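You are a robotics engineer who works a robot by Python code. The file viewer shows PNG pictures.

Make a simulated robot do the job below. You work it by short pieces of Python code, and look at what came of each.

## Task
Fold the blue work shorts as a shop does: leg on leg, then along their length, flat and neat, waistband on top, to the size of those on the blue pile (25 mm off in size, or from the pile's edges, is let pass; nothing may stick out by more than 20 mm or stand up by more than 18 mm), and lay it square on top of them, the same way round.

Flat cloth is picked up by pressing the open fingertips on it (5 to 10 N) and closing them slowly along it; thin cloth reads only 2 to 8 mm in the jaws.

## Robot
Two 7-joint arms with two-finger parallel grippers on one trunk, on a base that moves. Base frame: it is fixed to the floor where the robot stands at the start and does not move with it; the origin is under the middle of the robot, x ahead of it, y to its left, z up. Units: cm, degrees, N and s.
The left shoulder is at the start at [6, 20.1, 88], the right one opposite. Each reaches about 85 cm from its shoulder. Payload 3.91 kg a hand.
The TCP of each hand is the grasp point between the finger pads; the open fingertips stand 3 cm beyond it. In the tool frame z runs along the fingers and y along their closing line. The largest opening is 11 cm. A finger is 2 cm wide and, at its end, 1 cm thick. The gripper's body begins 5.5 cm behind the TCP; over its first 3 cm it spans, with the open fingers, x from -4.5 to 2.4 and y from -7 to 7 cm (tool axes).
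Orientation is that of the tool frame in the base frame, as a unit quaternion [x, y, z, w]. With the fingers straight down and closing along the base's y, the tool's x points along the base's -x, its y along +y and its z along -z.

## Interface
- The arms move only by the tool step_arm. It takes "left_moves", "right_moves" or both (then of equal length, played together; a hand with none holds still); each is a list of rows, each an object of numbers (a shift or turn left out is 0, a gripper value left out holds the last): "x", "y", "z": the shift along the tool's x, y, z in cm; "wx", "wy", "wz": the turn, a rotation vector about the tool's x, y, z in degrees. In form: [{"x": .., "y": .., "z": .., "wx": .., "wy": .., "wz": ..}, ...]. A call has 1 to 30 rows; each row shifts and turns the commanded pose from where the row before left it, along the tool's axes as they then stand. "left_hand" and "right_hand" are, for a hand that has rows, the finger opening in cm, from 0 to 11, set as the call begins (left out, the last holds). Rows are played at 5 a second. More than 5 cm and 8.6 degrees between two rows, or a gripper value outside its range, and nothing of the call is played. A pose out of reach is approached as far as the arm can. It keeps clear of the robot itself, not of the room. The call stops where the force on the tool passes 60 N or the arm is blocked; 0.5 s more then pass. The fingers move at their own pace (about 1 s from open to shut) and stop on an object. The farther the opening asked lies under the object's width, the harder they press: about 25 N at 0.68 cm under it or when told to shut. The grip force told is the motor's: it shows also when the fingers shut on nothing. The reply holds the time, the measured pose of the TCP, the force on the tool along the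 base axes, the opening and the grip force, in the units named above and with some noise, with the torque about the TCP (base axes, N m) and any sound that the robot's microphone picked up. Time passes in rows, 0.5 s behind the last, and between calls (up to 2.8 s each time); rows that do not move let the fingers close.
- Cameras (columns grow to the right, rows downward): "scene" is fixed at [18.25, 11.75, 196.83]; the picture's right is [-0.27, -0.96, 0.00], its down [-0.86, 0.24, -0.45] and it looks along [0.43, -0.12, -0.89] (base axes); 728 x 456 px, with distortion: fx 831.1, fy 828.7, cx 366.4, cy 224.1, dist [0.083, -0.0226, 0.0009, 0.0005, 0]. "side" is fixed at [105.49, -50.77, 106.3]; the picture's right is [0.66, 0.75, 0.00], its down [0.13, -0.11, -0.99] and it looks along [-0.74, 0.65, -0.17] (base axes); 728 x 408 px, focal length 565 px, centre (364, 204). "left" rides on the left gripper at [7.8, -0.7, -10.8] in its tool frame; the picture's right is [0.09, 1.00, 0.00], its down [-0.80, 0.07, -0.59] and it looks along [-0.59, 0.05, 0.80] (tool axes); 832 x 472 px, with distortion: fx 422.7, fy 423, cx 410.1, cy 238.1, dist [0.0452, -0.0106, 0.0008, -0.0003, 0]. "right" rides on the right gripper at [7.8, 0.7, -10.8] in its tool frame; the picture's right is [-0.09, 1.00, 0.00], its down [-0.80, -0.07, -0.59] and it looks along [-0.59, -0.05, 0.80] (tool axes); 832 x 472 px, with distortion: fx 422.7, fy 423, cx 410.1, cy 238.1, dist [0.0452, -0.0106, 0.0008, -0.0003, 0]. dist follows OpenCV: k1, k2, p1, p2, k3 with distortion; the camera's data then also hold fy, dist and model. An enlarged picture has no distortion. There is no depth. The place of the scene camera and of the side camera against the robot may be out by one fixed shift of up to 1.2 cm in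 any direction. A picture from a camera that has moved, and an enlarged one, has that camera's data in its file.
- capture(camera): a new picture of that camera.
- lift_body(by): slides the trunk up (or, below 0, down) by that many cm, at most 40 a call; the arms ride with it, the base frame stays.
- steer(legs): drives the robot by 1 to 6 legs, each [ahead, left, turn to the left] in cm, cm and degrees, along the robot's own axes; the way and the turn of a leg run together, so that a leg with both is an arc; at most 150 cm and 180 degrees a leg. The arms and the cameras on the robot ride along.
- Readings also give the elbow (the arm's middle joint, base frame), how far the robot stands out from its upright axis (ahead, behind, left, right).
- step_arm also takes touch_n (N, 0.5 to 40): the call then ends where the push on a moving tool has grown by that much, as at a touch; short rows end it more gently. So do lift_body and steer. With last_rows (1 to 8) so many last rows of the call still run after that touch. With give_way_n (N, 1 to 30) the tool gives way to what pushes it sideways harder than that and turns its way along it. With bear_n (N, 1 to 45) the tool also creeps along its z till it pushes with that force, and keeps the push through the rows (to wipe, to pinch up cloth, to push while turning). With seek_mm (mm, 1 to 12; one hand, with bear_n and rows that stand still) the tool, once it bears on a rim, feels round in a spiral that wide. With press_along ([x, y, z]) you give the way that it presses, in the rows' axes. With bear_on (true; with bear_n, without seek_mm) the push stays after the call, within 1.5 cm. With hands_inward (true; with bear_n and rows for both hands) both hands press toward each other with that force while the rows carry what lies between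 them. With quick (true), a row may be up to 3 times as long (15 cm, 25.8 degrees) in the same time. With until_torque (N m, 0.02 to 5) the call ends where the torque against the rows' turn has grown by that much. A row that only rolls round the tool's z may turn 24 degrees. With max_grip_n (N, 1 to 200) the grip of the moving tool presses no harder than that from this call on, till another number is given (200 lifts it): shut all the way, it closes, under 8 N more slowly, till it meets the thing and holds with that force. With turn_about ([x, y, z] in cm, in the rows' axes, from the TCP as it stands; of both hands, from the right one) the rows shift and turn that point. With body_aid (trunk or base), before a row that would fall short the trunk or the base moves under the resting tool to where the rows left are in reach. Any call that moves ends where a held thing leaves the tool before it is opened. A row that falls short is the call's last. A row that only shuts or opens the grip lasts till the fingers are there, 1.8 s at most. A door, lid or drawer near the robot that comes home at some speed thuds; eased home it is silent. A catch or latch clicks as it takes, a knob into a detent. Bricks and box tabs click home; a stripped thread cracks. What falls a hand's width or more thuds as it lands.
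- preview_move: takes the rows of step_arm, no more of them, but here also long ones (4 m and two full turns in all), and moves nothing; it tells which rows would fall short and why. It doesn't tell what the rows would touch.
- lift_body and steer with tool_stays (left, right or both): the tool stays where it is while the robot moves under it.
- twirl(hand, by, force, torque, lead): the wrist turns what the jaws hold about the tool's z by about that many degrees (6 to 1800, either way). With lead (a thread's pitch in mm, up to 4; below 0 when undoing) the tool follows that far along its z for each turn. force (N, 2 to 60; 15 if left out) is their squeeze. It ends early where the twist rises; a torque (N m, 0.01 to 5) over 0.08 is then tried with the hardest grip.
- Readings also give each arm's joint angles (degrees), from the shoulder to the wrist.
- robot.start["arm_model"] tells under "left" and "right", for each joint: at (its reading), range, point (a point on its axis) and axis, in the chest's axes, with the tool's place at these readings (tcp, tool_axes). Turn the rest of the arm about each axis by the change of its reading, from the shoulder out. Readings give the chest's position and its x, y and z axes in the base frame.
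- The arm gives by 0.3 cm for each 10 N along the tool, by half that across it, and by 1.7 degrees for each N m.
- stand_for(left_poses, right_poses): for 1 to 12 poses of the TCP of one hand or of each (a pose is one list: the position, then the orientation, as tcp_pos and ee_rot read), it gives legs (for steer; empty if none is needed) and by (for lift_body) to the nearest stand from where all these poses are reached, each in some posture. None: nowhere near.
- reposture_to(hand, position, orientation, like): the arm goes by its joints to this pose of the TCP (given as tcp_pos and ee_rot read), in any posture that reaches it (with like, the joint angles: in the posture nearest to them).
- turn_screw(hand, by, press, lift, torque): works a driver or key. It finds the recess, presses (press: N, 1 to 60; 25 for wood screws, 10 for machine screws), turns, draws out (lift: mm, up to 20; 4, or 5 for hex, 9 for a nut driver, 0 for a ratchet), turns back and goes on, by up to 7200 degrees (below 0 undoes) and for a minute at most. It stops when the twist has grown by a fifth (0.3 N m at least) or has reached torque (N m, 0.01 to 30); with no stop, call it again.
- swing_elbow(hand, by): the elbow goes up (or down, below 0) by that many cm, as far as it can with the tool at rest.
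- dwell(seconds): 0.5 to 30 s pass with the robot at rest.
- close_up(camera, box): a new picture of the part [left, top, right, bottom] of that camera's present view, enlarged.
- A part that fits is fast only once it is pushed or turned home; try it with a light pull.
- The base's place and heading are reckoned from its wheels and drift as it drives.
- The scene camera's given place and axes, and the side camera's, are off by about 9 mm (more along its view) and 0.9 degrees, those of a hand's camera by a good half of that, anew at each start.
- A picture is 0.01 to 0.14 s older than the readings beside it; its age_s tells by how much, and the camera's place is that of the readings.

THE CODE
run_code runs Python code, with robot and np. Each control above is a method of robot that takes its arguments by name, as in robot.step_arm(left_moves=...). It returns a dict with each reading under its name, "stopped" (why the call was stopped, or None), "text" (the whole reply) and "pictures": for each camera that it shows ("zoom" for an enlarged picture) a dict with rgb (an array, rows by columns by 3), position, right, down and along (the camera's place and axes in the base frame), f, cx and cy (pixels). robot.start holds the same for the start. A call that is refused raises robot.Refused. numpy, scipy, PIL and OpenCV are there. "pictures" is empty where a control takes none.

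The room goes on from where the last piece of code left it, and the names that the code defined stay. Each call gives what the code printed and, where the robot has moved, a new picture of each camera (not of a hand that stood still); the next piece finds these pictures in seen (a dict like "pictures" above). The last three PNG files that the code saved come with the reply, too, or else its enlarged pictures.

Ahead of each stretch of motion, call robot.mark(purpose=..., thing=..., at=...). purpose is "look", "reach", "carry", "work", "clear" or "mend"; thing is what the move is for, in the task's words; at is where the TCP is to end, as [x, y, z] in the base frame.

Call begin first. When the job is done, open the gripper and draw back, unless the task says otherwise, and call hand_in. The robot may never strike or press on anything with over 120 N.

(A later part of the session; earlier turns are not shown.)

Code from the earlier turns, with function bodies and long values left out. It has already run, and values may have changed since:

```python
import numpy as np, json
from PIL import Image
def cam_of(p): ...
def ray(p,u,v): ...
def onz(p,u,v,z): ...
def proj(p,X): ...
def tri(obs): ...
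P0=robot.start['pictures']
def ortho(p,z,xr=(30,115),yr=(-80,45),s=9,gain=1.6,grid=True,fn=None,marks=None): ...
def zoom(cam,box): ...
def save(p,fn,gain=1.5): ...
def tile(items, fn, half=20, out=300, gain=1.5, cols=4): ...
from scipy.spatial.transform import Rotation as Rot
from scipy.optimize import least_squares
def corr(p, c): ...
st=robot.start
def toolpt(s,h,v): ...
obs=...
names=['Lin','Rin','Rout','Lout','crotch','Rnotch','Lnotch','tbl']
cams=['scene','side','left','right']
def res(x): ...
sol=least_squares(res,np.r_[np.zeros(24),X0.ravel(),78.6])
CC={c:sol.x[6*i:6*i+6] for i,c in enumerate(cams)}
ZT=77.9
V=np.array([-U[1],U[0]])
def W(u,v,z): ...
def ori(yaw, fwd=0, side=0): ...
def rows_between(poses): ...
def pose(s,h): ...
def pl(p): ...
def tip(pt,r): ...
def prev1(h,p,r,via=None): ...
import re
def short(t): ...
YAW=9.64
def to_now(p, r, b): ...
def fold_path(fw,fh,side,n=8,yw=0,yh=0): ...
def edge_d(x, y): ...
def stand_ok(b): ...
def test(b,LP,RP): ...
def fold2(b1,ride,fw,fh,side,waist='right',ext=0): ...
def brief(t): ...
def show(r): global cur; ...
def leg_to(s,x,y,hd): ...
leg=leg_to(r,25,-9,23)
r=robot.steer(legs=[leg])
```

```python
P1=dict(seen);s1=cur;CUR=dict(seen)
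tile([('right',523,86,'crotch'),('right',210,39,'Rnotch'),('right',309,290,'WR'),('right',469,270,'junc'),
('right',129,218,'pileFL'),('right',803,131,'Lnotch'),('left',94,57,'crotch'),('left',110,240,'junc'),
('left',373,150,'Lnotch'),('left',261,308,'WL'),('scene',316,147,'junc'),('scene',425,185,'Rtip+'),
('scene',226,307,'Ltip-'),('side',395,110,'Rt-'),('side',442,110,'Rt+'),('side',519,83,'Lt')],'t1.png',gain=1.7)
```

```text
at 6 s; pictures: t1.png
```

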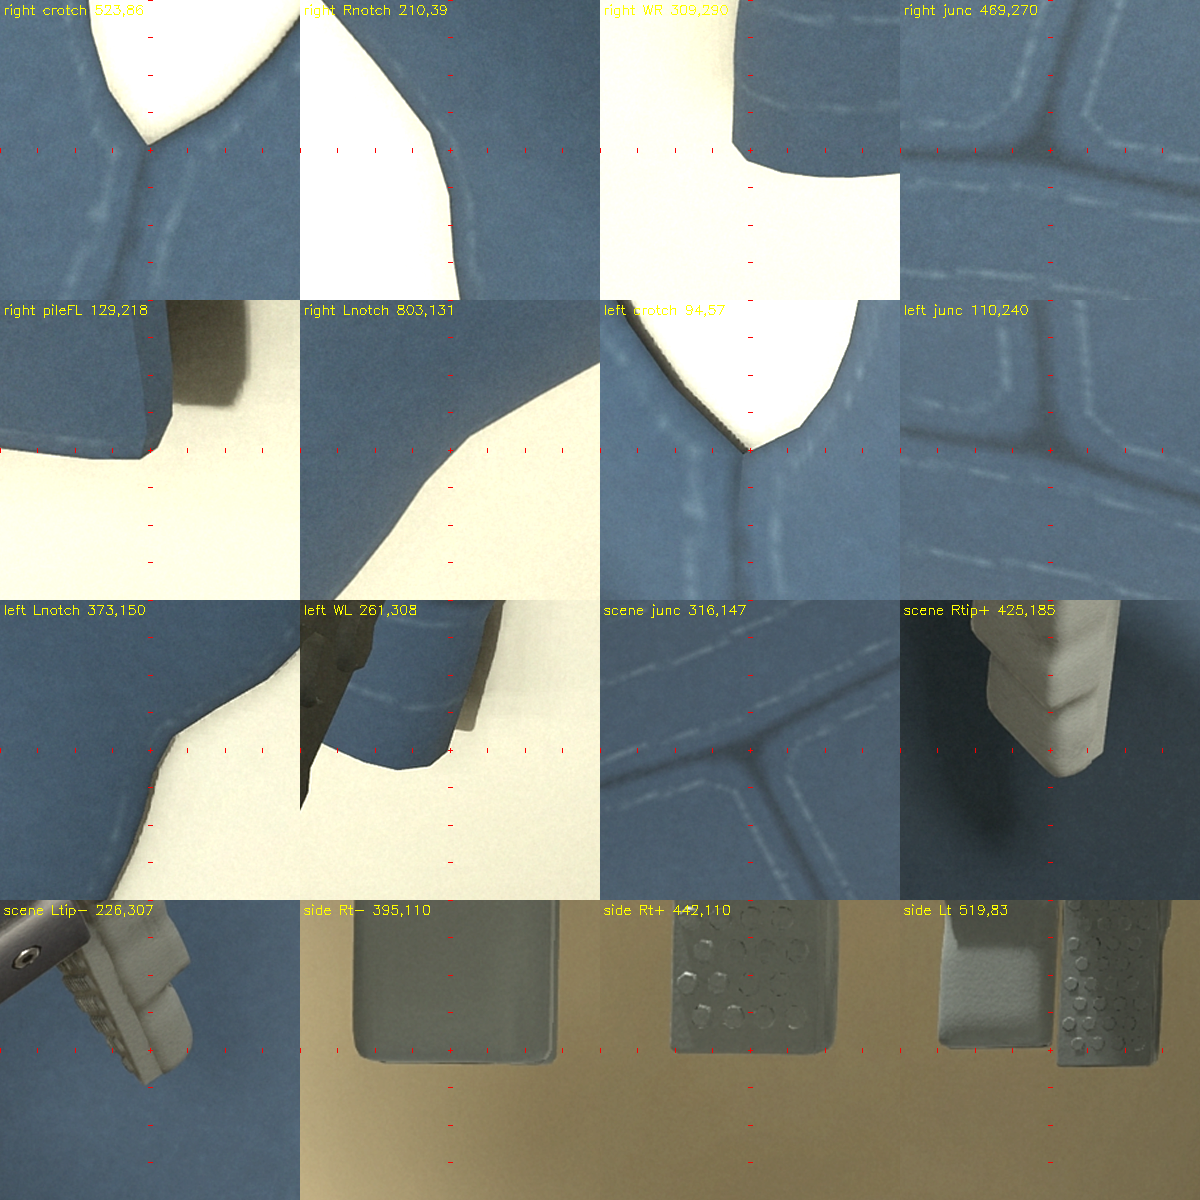

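```python
def drift_cam(p,d,piv):
    # reckoned -> true(start) frame; d=(dx,dy,dth) about pivot
    Rz=Rot.from_euler('z',d[2],degrees=True);q=dict(p)
    q['position']=drift_pt(p['position'],d,piv)
    for k in ('right','down','along'): q[k]=Rz.apply(p[k])
    return q
def drift_pt(X,d,piv):
    Rz=Rot.from_euler('z',d[2],degrees=True);pv=np.array([piv[0],piv[1],0])
    return Rz.apply(np.array(X)-pv)+pv+[d[0],d[1],0]
EP=[(P0,st),(P1,s1)]
OBS=[(0,)+o for o in obs]+[(0,'scene','junc',315.3,147,.5),(0,'scene','WL',192.3,160.3,.7),(0,'scene','WR',406.2,78,.7),(0,'scene','pileFL',527.6,73.5,.7),(0,'left','pileFL',31.5,385,1.),
(1,'right','crotch',522.8,85.3,.6),(1,'right','Rnotch',207.3,36.6,1.5),(1,'right','WR',306.9,289.3,1.2),(1,'right','junc',467.8,270.3,.7),(1,'right','pileFL',129.3,218.3,1.2),(1,'right','Lnotch',805.8,129,1.5),
(1,'left','crotch',93.6,57.3,.6),(1,'left','junc',109.8,239.5,.7),(1,'left','Lnotch',376.2,148.1,.7),(1,'left','WL',260.6,308,1.)]
FIX=[(0,'left','left',[1,-5.5,3],275.8,182.2,2.5),(0,'left','left',[1,5.5,3],565.1,204.5,2.5),(0,'right','right',[1,-5.5,3],261,181.8,2.5),(0,'right','right',[1,5.5,3],562.7,159,2.5),
(0,'side','right',[0,-6,3],135.3,108.9,.8),(0,'side','right',[0,6,3],233,108.4,.8),(0,'side','left',[0,-6,3],404,84.2,.8),(0,'side','left',[0,6,3],453.9,85.7,.8),(0,'scene','right',[0,6.5,2.7],560,372,1.5),
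(1,'scene','right',[1,5.5,3],432.1,185.3,1.),(1,'scene','left',[1,-5.5,3],225.5,311.6,1.),
(1,'side','right',[0,-6,3],395.6,111.6,1.5),(1,'side','right',[0,6,3],442.5,110.3,1.5),(1,'side','left',[0,-6,3],511.7,82.6,1),(1,'side','left',[0,6,3],526.9,85,1)]
PTS={n:sol.x[24:48].reshape(-1,3)[i] for i,n in enumerate(names)}
PTS.update(junc=np.array([92.5,2,78.4]),WL=np.array([95.2,22.5,78.4]),WR=np.array([101.9,-16.3,78.4]),pileFL=np.array([95.3,-36,80.8]))
ZP={n:(.4,.15) for n in PTS};ZP['tbl']=(0,.05);ZP['pileFL']=(3,2);ZP['junc']=(.5,.2);ZP['WL']=ZP['WR']=(.5,.3)
def bundle(verbose=True):
    global CC,PTS,ZT,DR
    nm=list(PTS);n=len(nm);ne=len(EP)
    def unpack(x): return {c:x[6*i:6*i+6] for i,c in enumerate(cams)},x[24:24+3*n].reshape(-1,3),x[24+3*n],np.vstack([np.zeros(3),x[25+3*n:].reshape(-1,3)])
    def res(x):
        cc,X,zt,dr=unpack(x);C={}
        def cam(e,c):
            if (e,c) not in C:
                q=corr(EP[e][0][c],cc[c])
                C[e,c]=drift_cam(q,dr[e],EP[e][1]['robot x, y, heading']) if c in('left','right') else q
            return C[e,c]
        r=[]
        for e,c,p,u,v,s in OBS: r+=list((proj(cam(e,c),X[nm.index(p)])[0]-[u,v])/s)
        for e,c,h,tp,u,v,s in FIX: r+=list((proj(cam(e,c),drift_pt(toolpt(EP[e][1],h,tp),dr[e],EP[e][1]['robot x, y, heading']))[0]-[u,v])/s)
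        for i,c in enumerate(cams):
            sp,sr=(.9,.6) if i<2 else (.4,.35)
            r+=list(cc[c][:3]/sp)+list(cc[c][3:]/sr)
        r+=[(X[i,2]-zt-ZP[p][0])/ZP[p][1] for i,p in enumerate(nm)]
        r+=list((np.diff(dr,axis=0)/1.).ravel())
        return np.array(r)
    x0=np.r_[np.concatenate([CC[c] for c in cams]),np.array([PTS[p] for p in nm]).ravel(),ZT,np.zeros(3*(ne-1))]
    so=least_squares(res,x0,loss='soft_l1')
    CC,X,ZT,DR=unpack(so.x);PTS=dict(zip(nm,X))
    rr=res(so.x)[:2*(len(OBS)+len(FIX))].reshape(-1,2)
    if verbose:
        print('cost',so.cost,'bad',[(o[:3],q.round(1)) for o,q in zip(OBS+FIX,rr) if np.abs(q).max()>1.5])
        print(CC);print(PTS);print('ZT',ZT,'drift',DR)
bundle()
```

```text
cost 16.724189187620958 bad [((0, 'side', 'Rin'), array([ 2.3, -0.2])), ((0, 'side', 'Lout'), array([1.3, 1.6]))]
{'scene': array([-0.22, -0.05, -0.82, -0.08, -0.98, -0.3 ]), 'side': array([-0.27,  0.43,  1.11, -0.33, -0.2 , -0.08]), 'left': array([-0.28, -0.88, -0.98,  0.43, -0.2 , -0.13]), 'right': array([-0.17, -0.19, -0.48, -0.01,  0.44,  0.01])}
{'Lin': array([50.52, -1.58, 78.17]), 'Rin': array([51.67, -8.11, 78.22]), 'Rout': array([ 56.81, -36.21,  78.28]), 'Lout': array([45.56, 26.41, 78.4 ]), 'crotch': array([69.65, -1.53, 78.13]), 'Rnotch': array([ 74.85, -29.76,  78.27]), 'Lnotch': array([64.73, 26.69, 78.32]), 'tbl': array([39.4 , 32.57, 77.87]), 'junc': array([92.23,  2.51, 78.51]), 'WL': array([95.23, 22.84, 78.43]), 'WR': array([101.82, -16.14,  78.47]), 'pileFL': array([ 95.6 , -35.99,  80.39])}
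ZT 77.87351425167763 drift [[ 0.    0.    0.  ]
 [-0.24  0.1  -0.17]]
at 6 s; pictures: none, as the robot has not moved
```

```python
from scipy.spatial.transform import Slerp, RotationSpline
from scipy.interpolate import PchipInterpolator, CubicSpline
YAW=9.81;TH=np.radians(YAW);O=np.array([51.1,-4.85]);U=np.array([np.cos(TH),np.sin(TH)]);V=np.array([-U[1],U[0]])
DRIFT=[DR[1].copy(),s1['robot x, y, heading']]
def to_reck(p,r):
    d,piv=DRIFT;Rz=Rot.from_euler('z',-d[2],degrees=True);pv=np.array([piv[0],piv[1],0])
    return (Rz.apply(np.array(p)-pv-[d[0],d[1],0])+pv,Rz*r)
def to_true(p,r=None):
    d,piv=DRIFT;q=drift_pt(p,d,piv)
    return q if r is None else (q,Rot.from_euler('z',d[2],degrees=True)*r)
def tippos(h,s=None): return to_true(toolpt(s or cur,h,[0,0,3]))
def uv(p): q=np.array(p)[:2]-O;return np.array([q@U,q@V]+([p[2]-ZT] if len(p)>2 else []))
def tcam(p,c):
    q=corr(p,CC[c]);return drift_cam(q,*DRIFT) if c in('left','right') else q
def plan(LP=None,RP=None,step=3.5,ang=6.5,n=None,ease=True,ts=None):
    # waypoints are TCP poses in the true frame; a smooth curve through them, cut into rows
    tr={}
    for h,Pp in (('left',LP),('right',RP)):
        if Pp: tr[h]=[pose(cur,h)]+[to_reck(*q) for q in Pp]
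    m=len(next(iter(tr.values())))
    seg=np.array([max(max(np.linalg.norm(t[i+1][0]-t[i][0])/step,np.degrees((t[i][1].inv()*t[i+1][1]).magnitude())/ang) for t in tr.values()) for i in range(m-1)])+1e-3
    T=np.r_[0,np.cumsum(seg)]
    if n is None: n=max(1,int(np.ceil(T[-1]*(1.15 if ease else 1))))
    s=np.linspace(0,1,n+1)
    if ease and n>3:
        w=np.minimum(1,np.minimum(np.arange(n)+1,n-np.arange(n))/2.2);s=np.r_[0,np.cumsum(w)]/w.sum()
    s=np.clip(s*T[-1],0,T[-1]);out={}
    for h,t in tr.items():
        ps=PchipInterpolator(T,np.array([q[0] for q in t]))(s)
        rs=Slerp(T,Rot.from_quat([q[1].as_quat() for q in t]))(s)
        out[h+'_moves']=rows_between([(ps[i],rs[i]) for i in range(n+1)])
    return out
def go(LP=None,RP=None,step=3.5,ang=6.5,n=None,ease=True,check=True,**kw):
    mv=plan(LP,RP,step,ang,n,ease)
    if check:
        t=robot.preview_move(**mv)['text']
        if 'every row is in reach' not in t: print('NOT MOVED:',t);return None
    r=robot.step_arm(**mv,**kw);show(r);return r
FW,FH=26,-15
def PW(v,z,side=0,u=43): return tip(W(u,v,ZT+z),ori(YAW,FW,side))
def PH(v,z,side=0,u=5): return tip(W(u,v,ZT+z),ori(YAW,FH,side))
robot.mark(purpose='reach',thing='blue work shorts, left side seam at hem and waistband',at=[float(t) for t in PH(27.7,.5)[0]])
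r=go([PH(27.7,6)],[PW(16.7,6)],left_hand=5.2,right_hand=5.2)
```

```text
t 10.2 stopped None base [25.29, -9.09, 23.8] chest [25.42, -8.85, 110.85]
  left tcp [52.16, 23.34, 86.9] tip [51.42 23.2  84.  ] F [0.3, -0.5, -0.4] gap 5.22 0.0 j [-3.9, 45.0, -2.8, 111.2, -30.0, 43.8, 16.1]
  right tcp [89.35, 18.72, 86.58] tip [90.66 18.95 83.89] F [-0.1, -0.5, 0.4] gap 5.16 0.0 j [-22.6, 79.8, -9.5, 48.2, -36.2, 41.8, 56.2]
   ["left joints allow a turn about the tool's z of: [220.0, -230.0]", "right joints allow a turn about the tool's z of: [140.0, -240.0]"]
at 10 s; pictures: scene, right, left, side
```

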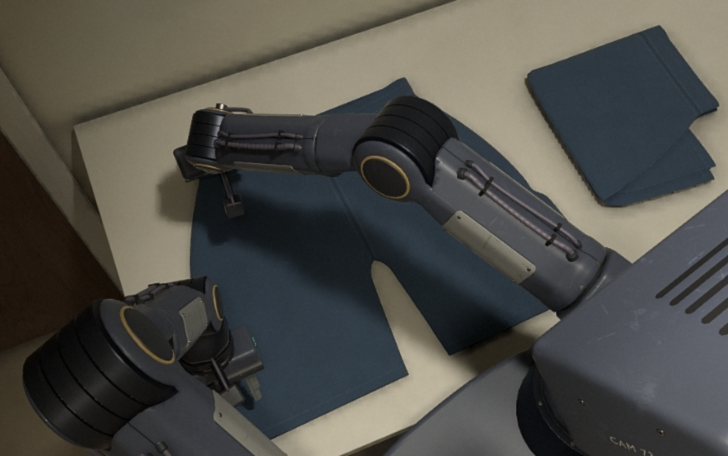

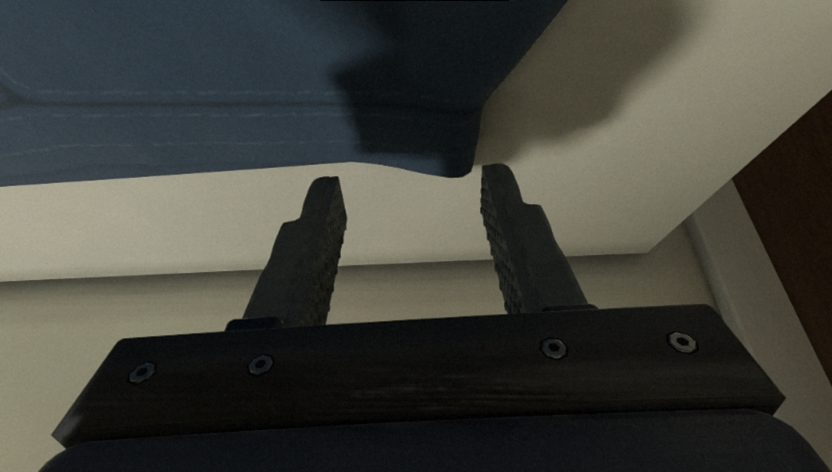

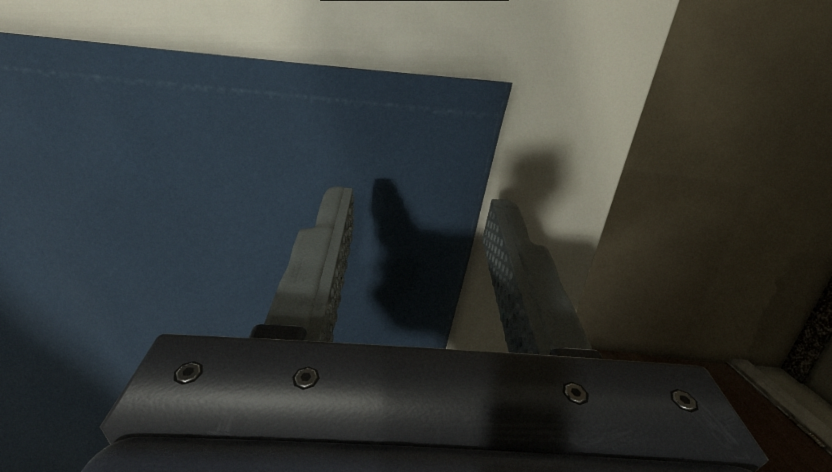

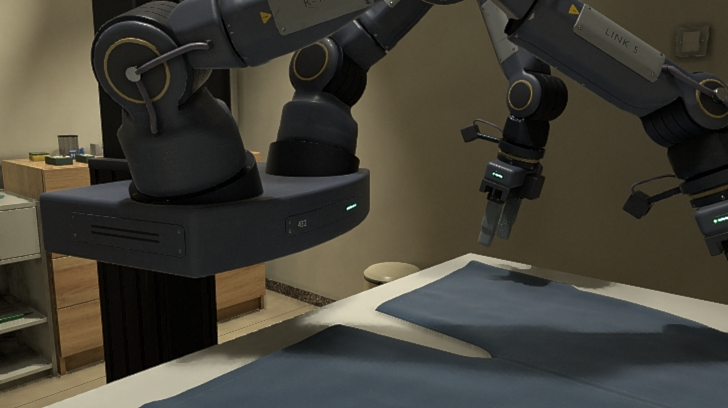

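```python
def in_frame(p,org,yaw):
    Rz=Rot.from_euler('z',-yaw,degrees=True);q=dict(p)
    q['position']=Rz.apply(np.array(p['position'])-[org[0],org[1],0])
    for k in ('right','down','along'): q[k]=Rz.apply(p[k])
    return q
def osh(p,c,z,ur,vr,s=20,**k): return ortho(in_frame(tcam(p,c),O,YAW),ZT+z,xr=ur,yr=vr,s=s,**k)
def foot(u,v,w):
    return [np.array([[u-1,v+a],[u+1,v+a],[u+1,v+b],[u-1,v+b]]) for a,b in((w/2,w/2+1),(-w/2,-w/2-1))]
a=osh(seen['left'],'left',.5,(-3,17),(15,38),s=25,gain=2,marks=foot(5,27.7,5.2))
b=osh(seen['right'],'right',.5,(32,52),(5,28),s=25,gain=2.5,marks=foot(43,16.7,5.2))
Image.fromarray(np.hstack([a,b])).save('a.png')
print(uv(onz(tcam(seen['left'],'left'),512,82.5,ZT+.5)),uv(PTS['Lout']))
```

```text
[-0.2  31.74  0.5 ] [-0.14 31.75  0.53]
at 10 s; pictures: a.png
```

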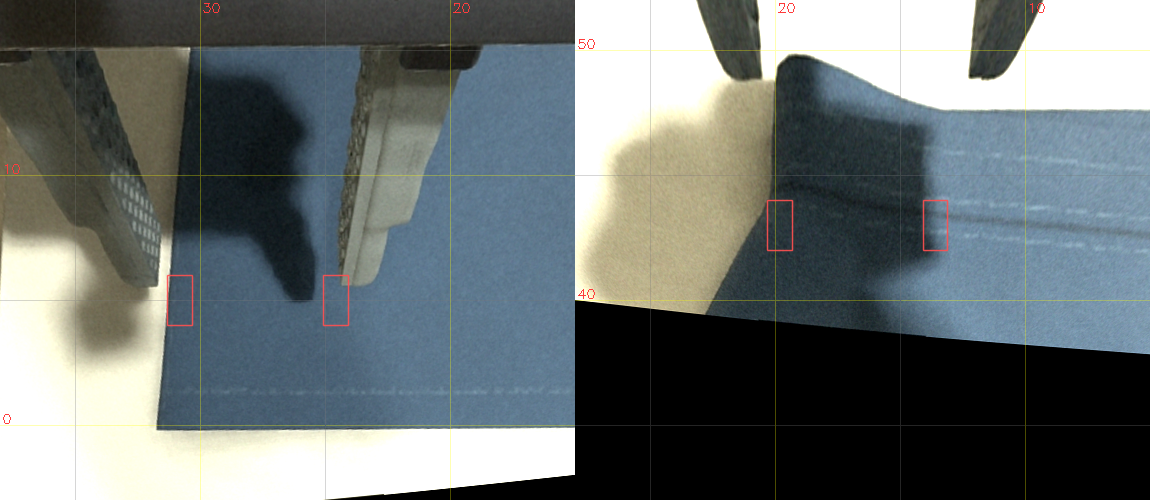

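```python
UW,UH=43.5,5.
r=go([PH(27.6,1.3)],[PW(16.9,1.6,u=UW)],step=2.5)
still=[{}]*4
r=robot.step_arm(left_moves=[dict(z=0)]*4,right_moves=[dict(z=0)]*4,bear_n=7);show(r)
print(uv(tippos('left')),uv(tippos('right')))
```

```text
t 11.2 stopped None base [25.3, -9.09, 23.8] chest [25.44, -8.83, 110.85]
  left tcp [52.19, 23.39, 82.06] tip [51.41 23.26 79.17] F [0.4, -0.5, 0.1] gap 5.22 0.0 j [-3.1, 53.0, -4.9, 109.0, -32.1, 38.1, 17.1]
  right tcp [90.01, 19.1, 82.25] tip [91.29 19.32 79.55] F [-0.2, 0.2, 0.5] gap 5.16 0.1 j [-20.5, 86.4, -9.5, 41.6, -35.5, 41.5, 55.7]
   ["left joints allow a turn about the tool's z of: [220.0, -230.0]", "right joints allow a turn about the tool's z of: [130.0, -230.0]"]
t 12.4 stopped None base [25.29, -9.09, 23.8] chest [25.39, -8.87, 110.87]
  left tcp [52.01, 23.3, 81.35] tip [51.24 23.16 78.45] F [0.8, -0.4, 6.8] gap 5.21 0.1 j [-3.0, 54.1, -5.3, 108.9, -32.5, 36.9, 17.4]
  right tcp [90.32, 19.16, 81.41] tip [91.6  19.38 78.71] F [-1.0, -0.1, 3.4] gap 5.16 0.0 j [-19.8, 88.2, -9.3, 39.2, -35.4, 41.9, 54.9]
   ["left joints allow a turn about the tool's z of: [220.0, -230.0]", "right joints allow a turn about the tool's z of: [130.0, -230.0]"]
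[ 4.77 27.63  0.58] [43.86 16.91  0.83]
at 12 s; pictures: scene, right, left, side
```

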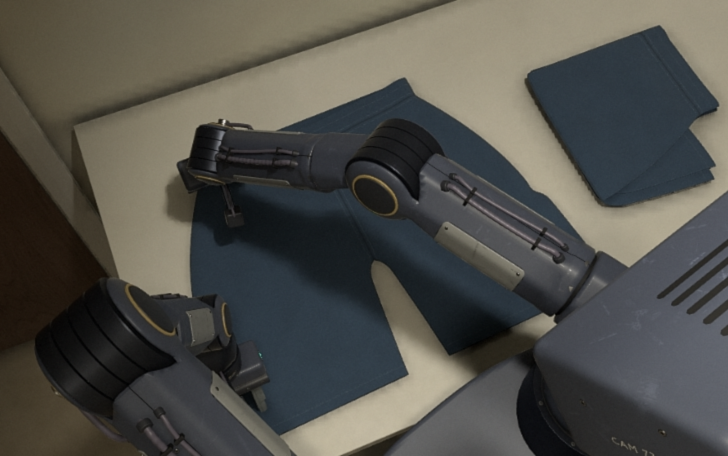

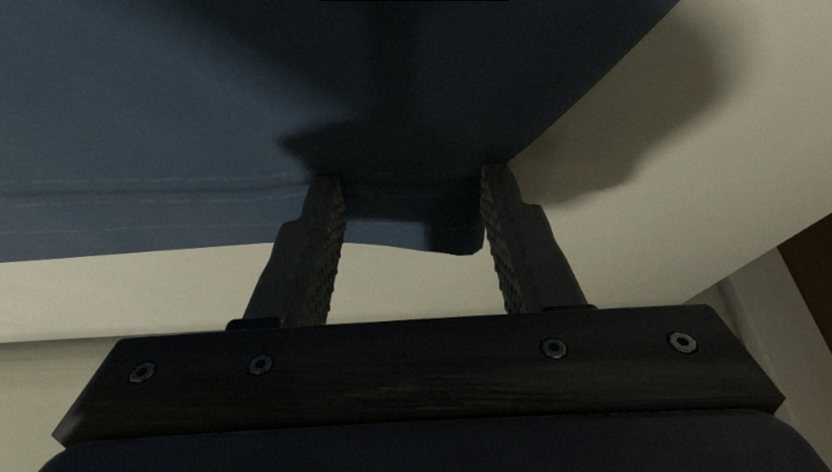

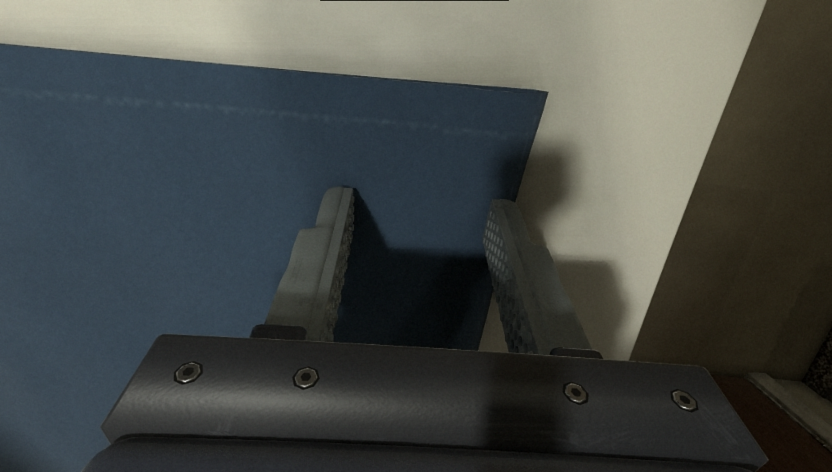

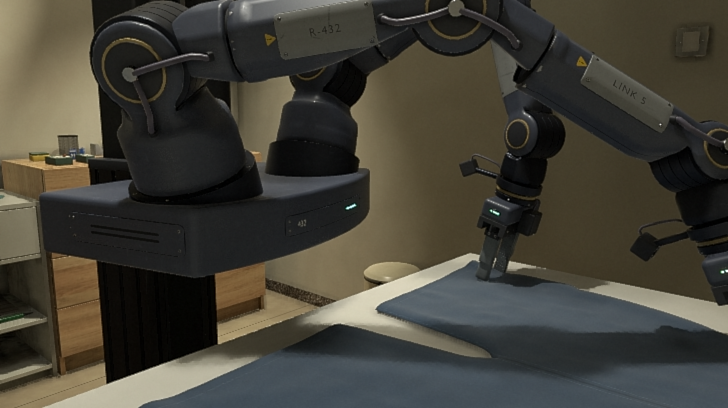

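```python
print(cur['text'][:600])
r=robot.step_arm(left_moves=[dict(z=0)]*3,right_moves=[dict(z=0)]*3,bear_n=7.5);show(r)
if min(r['left_ft_force'][2],r['right_ft_force'][2])>5:
    rows=[dict(y=0)]+[dict(y=-.45)]*5+[dict(y=0)]*2
    r=robot.step_arm(left_moves=rows,right_moves=rows,left_hand=0,right_hand=0,bear_n=7.5,max_grip_n=25);show(r)
    print(uv(tippos('left')),uv(tippos('right')))
```

```text
time_s: 12.4
left_tcp_pos: [52.01, 23.3, 81.35]
left_ee_rot: [-0.083, 0.988, -0.012, -0.131]
left_ft_force: [0.8, -0.4, 6.8]
left_mean force: [0.57, -0.4, 1.75]
left_moment: [0.05, -0.03, -0.02]
left_finger_gap: 5.21
left_finger_force: 0.1
left_joint angles: [-3.0, 54.1, -5.3, 108.9, -32.5, 36.9, 17.4]
left_elbow: [45.5, 27.8, 130.0]
right_tcp_pos: [90.32, 19.16, 81.41]
right_ee_rot: [-0.082, 0.972, 0.019, 0.221]
right_ft_force: [-1.0, -0.1, 3.4]
right_mean force: [-0.24, -0.02, 1.09]
right_moment: [-0.03, 0.04, -0.01]
right_finger_gap: 5.16
right_finger_force: 0.0
right_joint angles: [-19.8, 
t 13.2 stopped None base [25.29, -9.09, 23.8] chest [25.34, -8.89, 110.85]
  left tcp [52.01, 23.3, 81.35] tip [51.25 23.16 78.45] F [1.4, -0.1, 6.1] gap 5.21 0.0 j [-2.9, 54.1, -5.3, 108.9, -32.5, 36.9, 17.3]
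  right tcp [90.47, 19.22, 81.39] tip [91.75 19.43 78.68] F [-3.8, -1.5, 6.8] gap 5.16 0.1 j [-19.6, 88.7, -9.1, 38.1, -35.2, 42.4, 54.5]
   ["left joints allow a turn about the tool's z of: [220.0, -230.0]", "right joints allow a turn about the tool's z of: [130.0, -230.0]"]
t 19.8 stopped None base [25.29, -9.09, 23.8] chest [25.36, -8.85, 110.85]
  left tcp [52.44, 21.21, 81.35] tip [51.66 21.08 78.46] F [1.7, 1.8, 7.4] gap 1.06 22.5 j [-6.2, 55.3, -5.1, 109.2, -31.6, 36.8, 20.4]
  right tcp [90.88, 17.18, 81.41] tip [92.17 17.42 78.71] F [-2.6, 2.1, 6.9] gap 0.69 6.4 j [-18.7, 85.4, -10.3, 44.6, -35.8, 38.0, 55.0]
   ["left joints allow a turn about the tool's z of: [220.0, -220.0]", "right joints allow a turn about the tool's z of: [140.0, -230.0]"]
[ 4.82 25.51  0.58] [44.08 14.88  0.84]
at 20 s; pictures: scene, right, left, side
```

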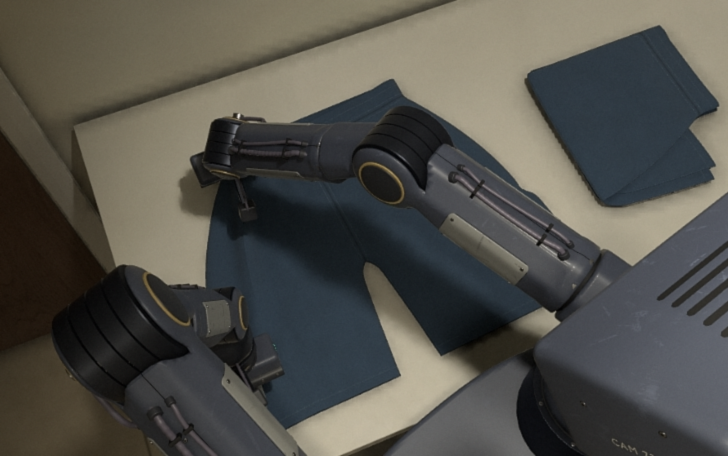

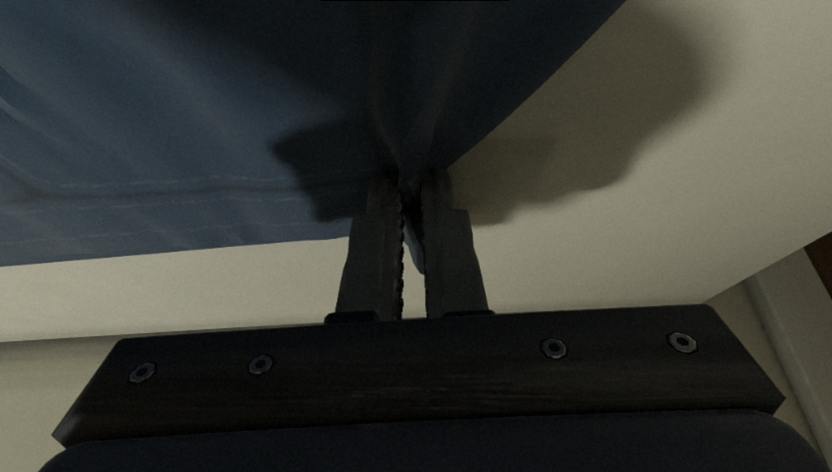

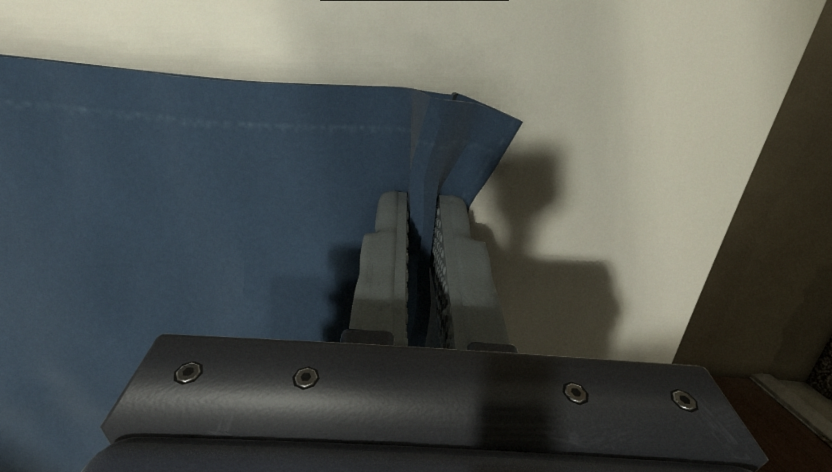

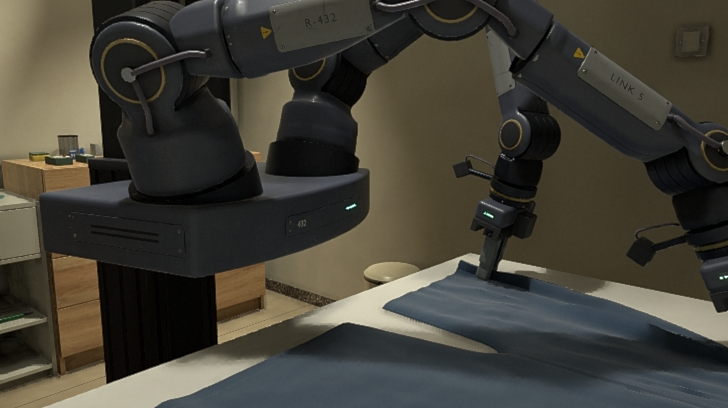

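```python
print(cur['text'])
save(zoom('right',[300,120,520,300]),'a.png',3)
save(zoom('side',[380,210,728,400]),'b.png',1.8)
osh(zoom('scene',[170,60,630,440]),'scene',.4,(-5,55),(-38,38),s=14,fn='c.png',gain=2)
```

```text
time_s: 19.8
left_tcp_pos: [52.44, 21.21, 81.35]
left_ee_rot: [-0.084, 0.987, -0.01, -0.133]
left_ft_force: [1.7, 1.8, 7.4]
left_mean force: [1.55, 1.63, 7.17]
left_moment: [0.1, 0.02, 0.0]
left_finger_gap: 1.06
left_finger_force: 22.5
left_joint angles: [-6.2, 55.3, -5.1, 109.2, -31.6, 36.8, 20.4]
left_elbow: [46.4, 26.4, 130.0]
right_tcp_pos: [90.88, 17.18, 81.41]
right_ee_rot: [-0.083, 0.971, 0.022, 0.223]
right_ft_force: [-2.6, 2.1, 6.9]
right_mean force: [-2.5, 2.06, 6.81]
right_moment: [0.07, 0.06, 0.02]
right_finger_gap: 0.69
right_finger_force: 6.4
right_joint angles: [-18.7, 85.4, -10.3, 44.6, -35.8, 38.0, 55.0]
right_elbow: [64.3, -3.8, 117.2]
left joints allow a turn about the tool's z of: [220.0, -220.0]
right joints allow a turn about the tool's z of: [140.0, -230.0]
trunk travel left (down, up): [-55.3, 3.7]
robot x, y, heading: [25.29, -9.09, 23.8]
stands out: [73.0, 29.0, 30.0, 29.0]
chest position: [25.36, -8.85, 110.85]
chest axes: [[0.9159, 0.4014, -0.002], [-0.4014, 0.9159, -0.0008], [0.0015, 0.0015, 1.0]]
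at 20 s; pictures: a.png, b.png, c.png
```

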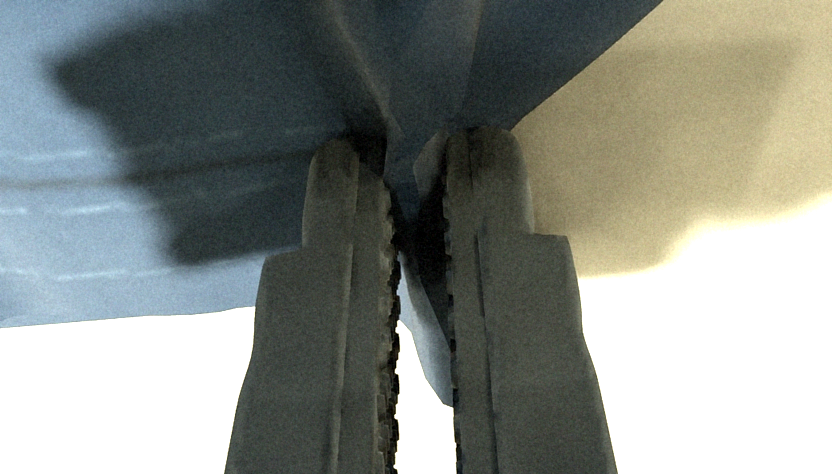

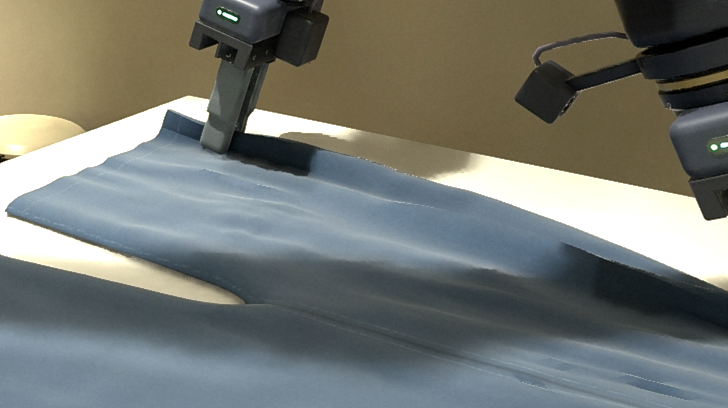

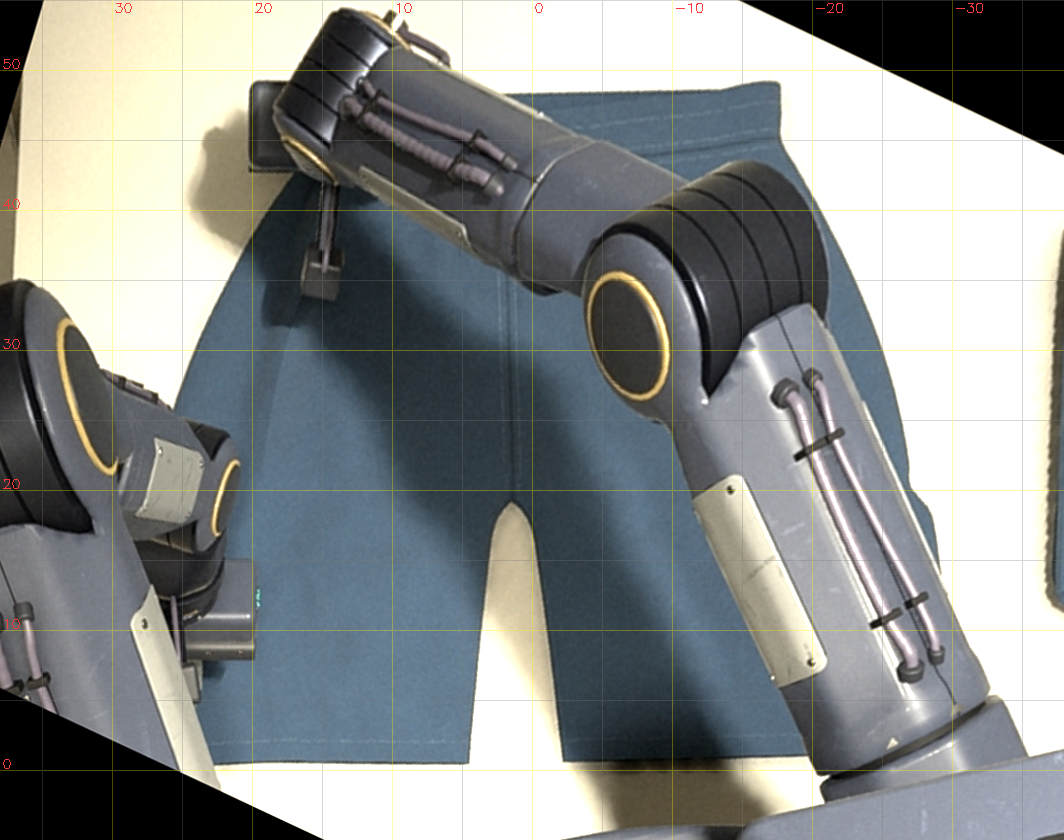

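```python
VH,VW=1.2,1.9;UH,UW=5.2,44.1
robot.mark(purpose='work',thing='blue work shorts: fold left leg onto right leg',at=[float(t) for t in PH(VH-24.6,1.5,20,UH)[0]])
r=go([PH(VH+23.8,2.2,0,UH),PH(VH+21.8,5.5,2,UH)],[PW(VW+12.8,2.0,0,UW),PW(VW+12,4,2,UW)],step=1.2)
save(zoom('side',[380,180,728,400]),'b.png',1.8)
```

```text
t 21.9 stopped None base [25.29, -9.09, 23.8] chest [25.44, -8.86, 110.85]
  left tcp [53.12, 18.58, 85.99] tip [52.34 18.54 83.09] F [0.7, -0.2, -0.3] gap 1.03 21.0 j [-12.4, 49.3, -3.7, 111.6, -29.2, 42.2, 24.3]
  right tcp [91.14, 15.95, 84.12] tip [92.41 16.25 81.42] F [-0.9, 0.0, 0.2] gap 0.63 5.2 j [-18.6, 79.9, -9.9, 50.3, -35.3, 36.7, 54.3]
   ["left joints allow a turn about the tool's z of: [230.0, -220.0]", "right joints allow a turn about the tool's z of: [150.0, -240.0]"]
at 22 s; pictures: scene, right, left, side, b.png
```

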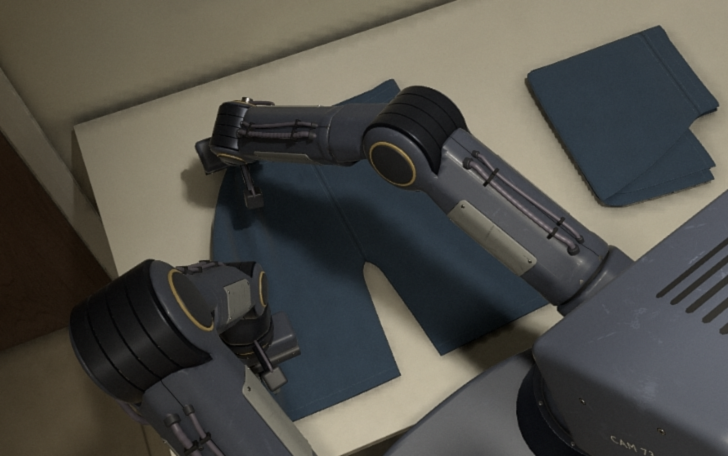

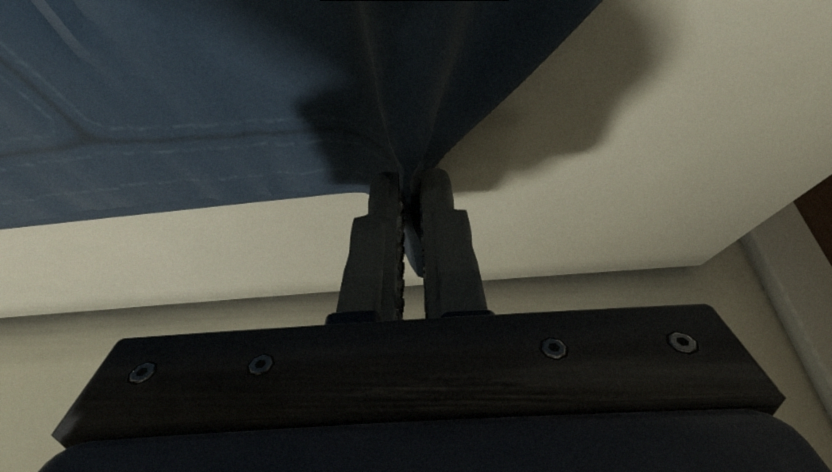

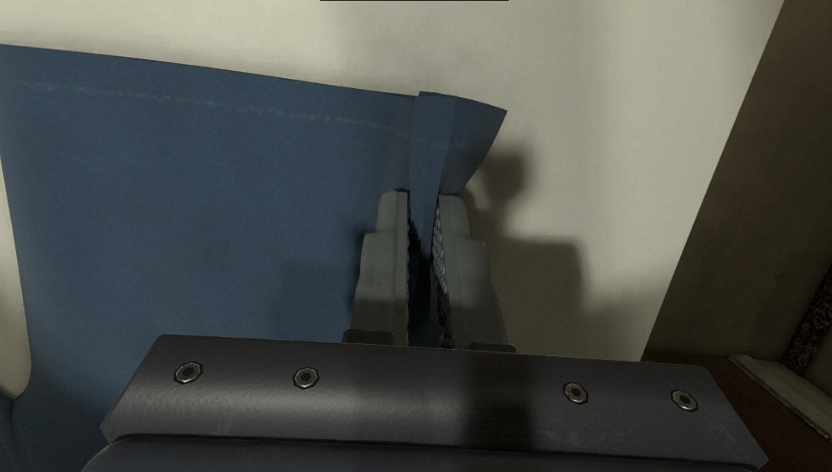

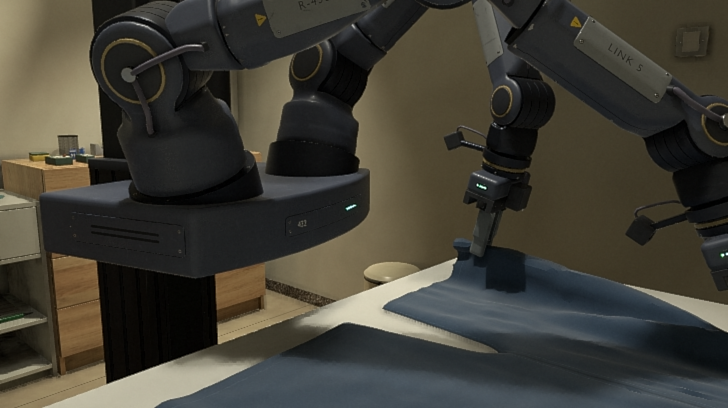

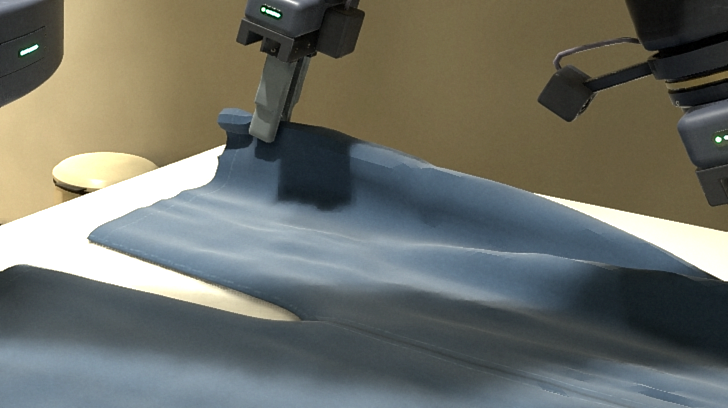

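```python
r=go([PH(VH+17,12,5,UH),PH(VH+10.8,16.3,8,UH)],[PW(VW+10.9,5.8,5,UW),PW(VW+9.8,7.3,8,UW)],step=2)
if r and not r['stopped']:
    x0,y0,h0=cur['robot x, y, heading']
    leg=leg_to(cur,x0-V[0]*18.5,y0-V[1]*18.5,h0);print(leg)
    r=robot.steer(legs=[leg]);show(r)
    print(uv(tippos('left')),uv(tippos('right')))
```

```text
t 24.3 stopped None base [25.29, -9.09, 23.8] chest [25.44, -8.92, 110.85]
  left tcp [55.21, 7.48, 96.99] tip [54.37  7.75 94.12] F [0.8, -0.1, -0.6] gap 1.03 21.6 j [-32.4, 42.4, 2.0, 106.4, -21.3, 62.2, 39.0]
  right tcp [91.52, 13.65, 87.89] tip [92.75 14.25 85.22] F [-0.6, -0.6, 0.1] gap 0.63 5.2 j [-15.5, 70.6, -7.2, 60.4, -34.0, 30.2, 51.7]
   ["left joints allow a turn about the tool's z of: [250.0, -200.0]", "right joints allow a turn about the tool's z of: [150.0, -240.0]"]
[-4.47, -17.95, 0.0]
t 25.7 stopped None base [27.93, -26.66, 23.5] chest [28.62, -27.59, 110.85]
  left tcp [58.47, -11.21, 96.99] tip [ 57.63 -10.92  94.12] F [1.0, -1.3, -0.6] gap 1.03 21.3 j [-32.3, 42.4, 2.0, 106.4, -21.3, 62.2, 38.9]
  right tcp [94.81, -5.28, 87.91] tip [96.04 -4.68 85.24] F [-0.6, -0.8, 0.0] gap 0.63 4.8 j [-15.5, 70.7, -7.3, 60.4, -34.0, 30.1, 51.8]
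[ 5.16 -7.05 16.25] [44.07 -7.55  7.37]
at 26 s; pictures: scene, right, left, side
```

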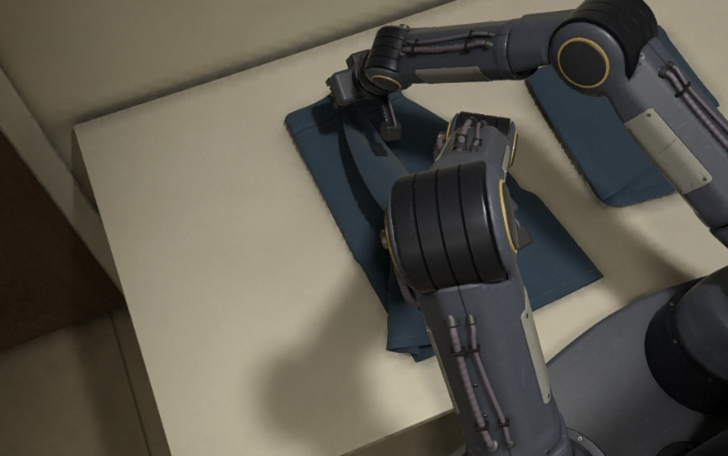

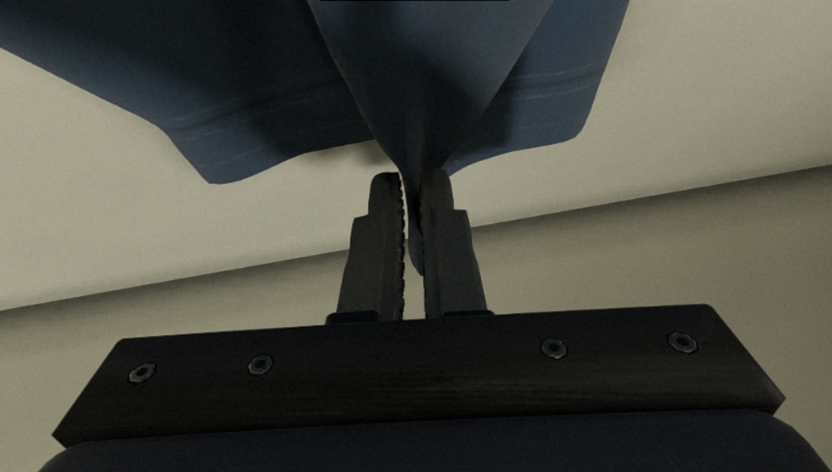

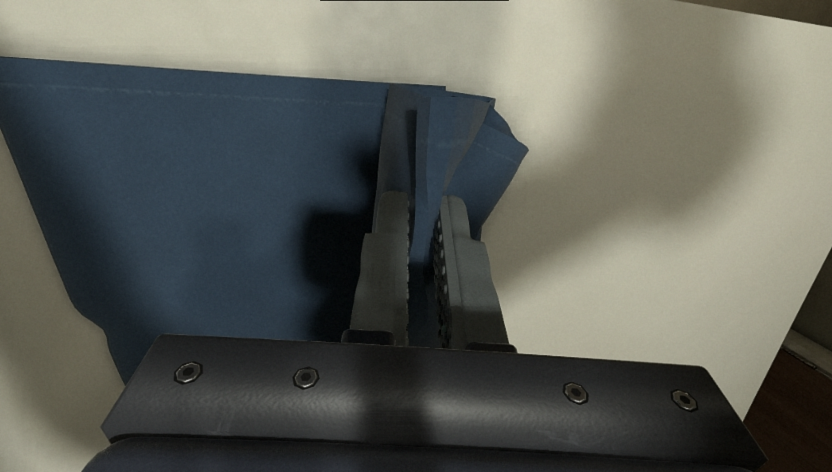

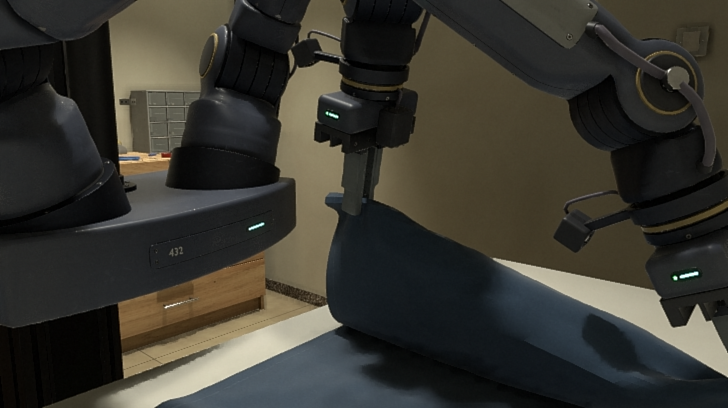

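```python
DRIFT=[np.zeros(3),cur['robot x, y, heading']]
P2=dict(seen);s2=cur
a=osh(zoom('scene',[250,60,630,400]),'scene',.4,(-8,56),(-38,14),s=12,gain=2)
b=osh(seen['left'],'left',.4,(-8,56),(-38,14),s=12,gain=2)
c=osh(seen['right'],'right',.4,(30,68),(-38,14),s=12,gain=2)
Image.fromarray(np.hstack([a,b])).save('a.png');Image.fromarray(c).save('b.png')
Lq=tcam(seen['left'],'left');Sq=tcam(seen['scene'],'scene');Rq=tcam(seen['right'],'right');Dq=tcam(seen['side'],'side')
print('Rout scene',uv(onz(Sq,603.5,277.5,ZT+.4)))
print('left tips in side',proj(Dq,[toolpt(cur,'left',[0,-1,3]),toolpt(cur,'left',[0,1,3])]))
print('table far edge by right cam',[onz(Rq,u,v,ZT).round(2) for u,v in((0,311),(831,165))],'scene',[onz(Sq,u,v,ZT).round(2) for u,v in((73.3,125.7),(452,1))])
print('table near edge by left cam',[onz(Lq,u,v,ZT).round(2) for u,v in((680,0),(831,26))],'left edge',[onz(Lq,u,v,ZT).round(2) for u,v in((831,250),(745,420))])
save(zoom('side',[300,160,460,260]),'c.png',2)
```

```text
Rout scene [  1.13 -30.55   0.4 ]
left tips in side [[349.65 212.65]
 [361.29 207.52]]
table far edge by right cam [array([117.36, -33.  ,  77.87]), array([108.98,  35.43,  77.87])] scene [array([107.7 ,  41.17,  77.87]), array([116.59, -29.3 ,  77.87])]
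table near edge by left cam [array([42.66,  8.08, 77.87]), array([40.98, 21.31, 77.87])] left edge [array([57.68, 34.31, 77.87]), array([78.63, 37.09, 77.87])]
at 27 s; pictures: a.png, b.png, c.png
```

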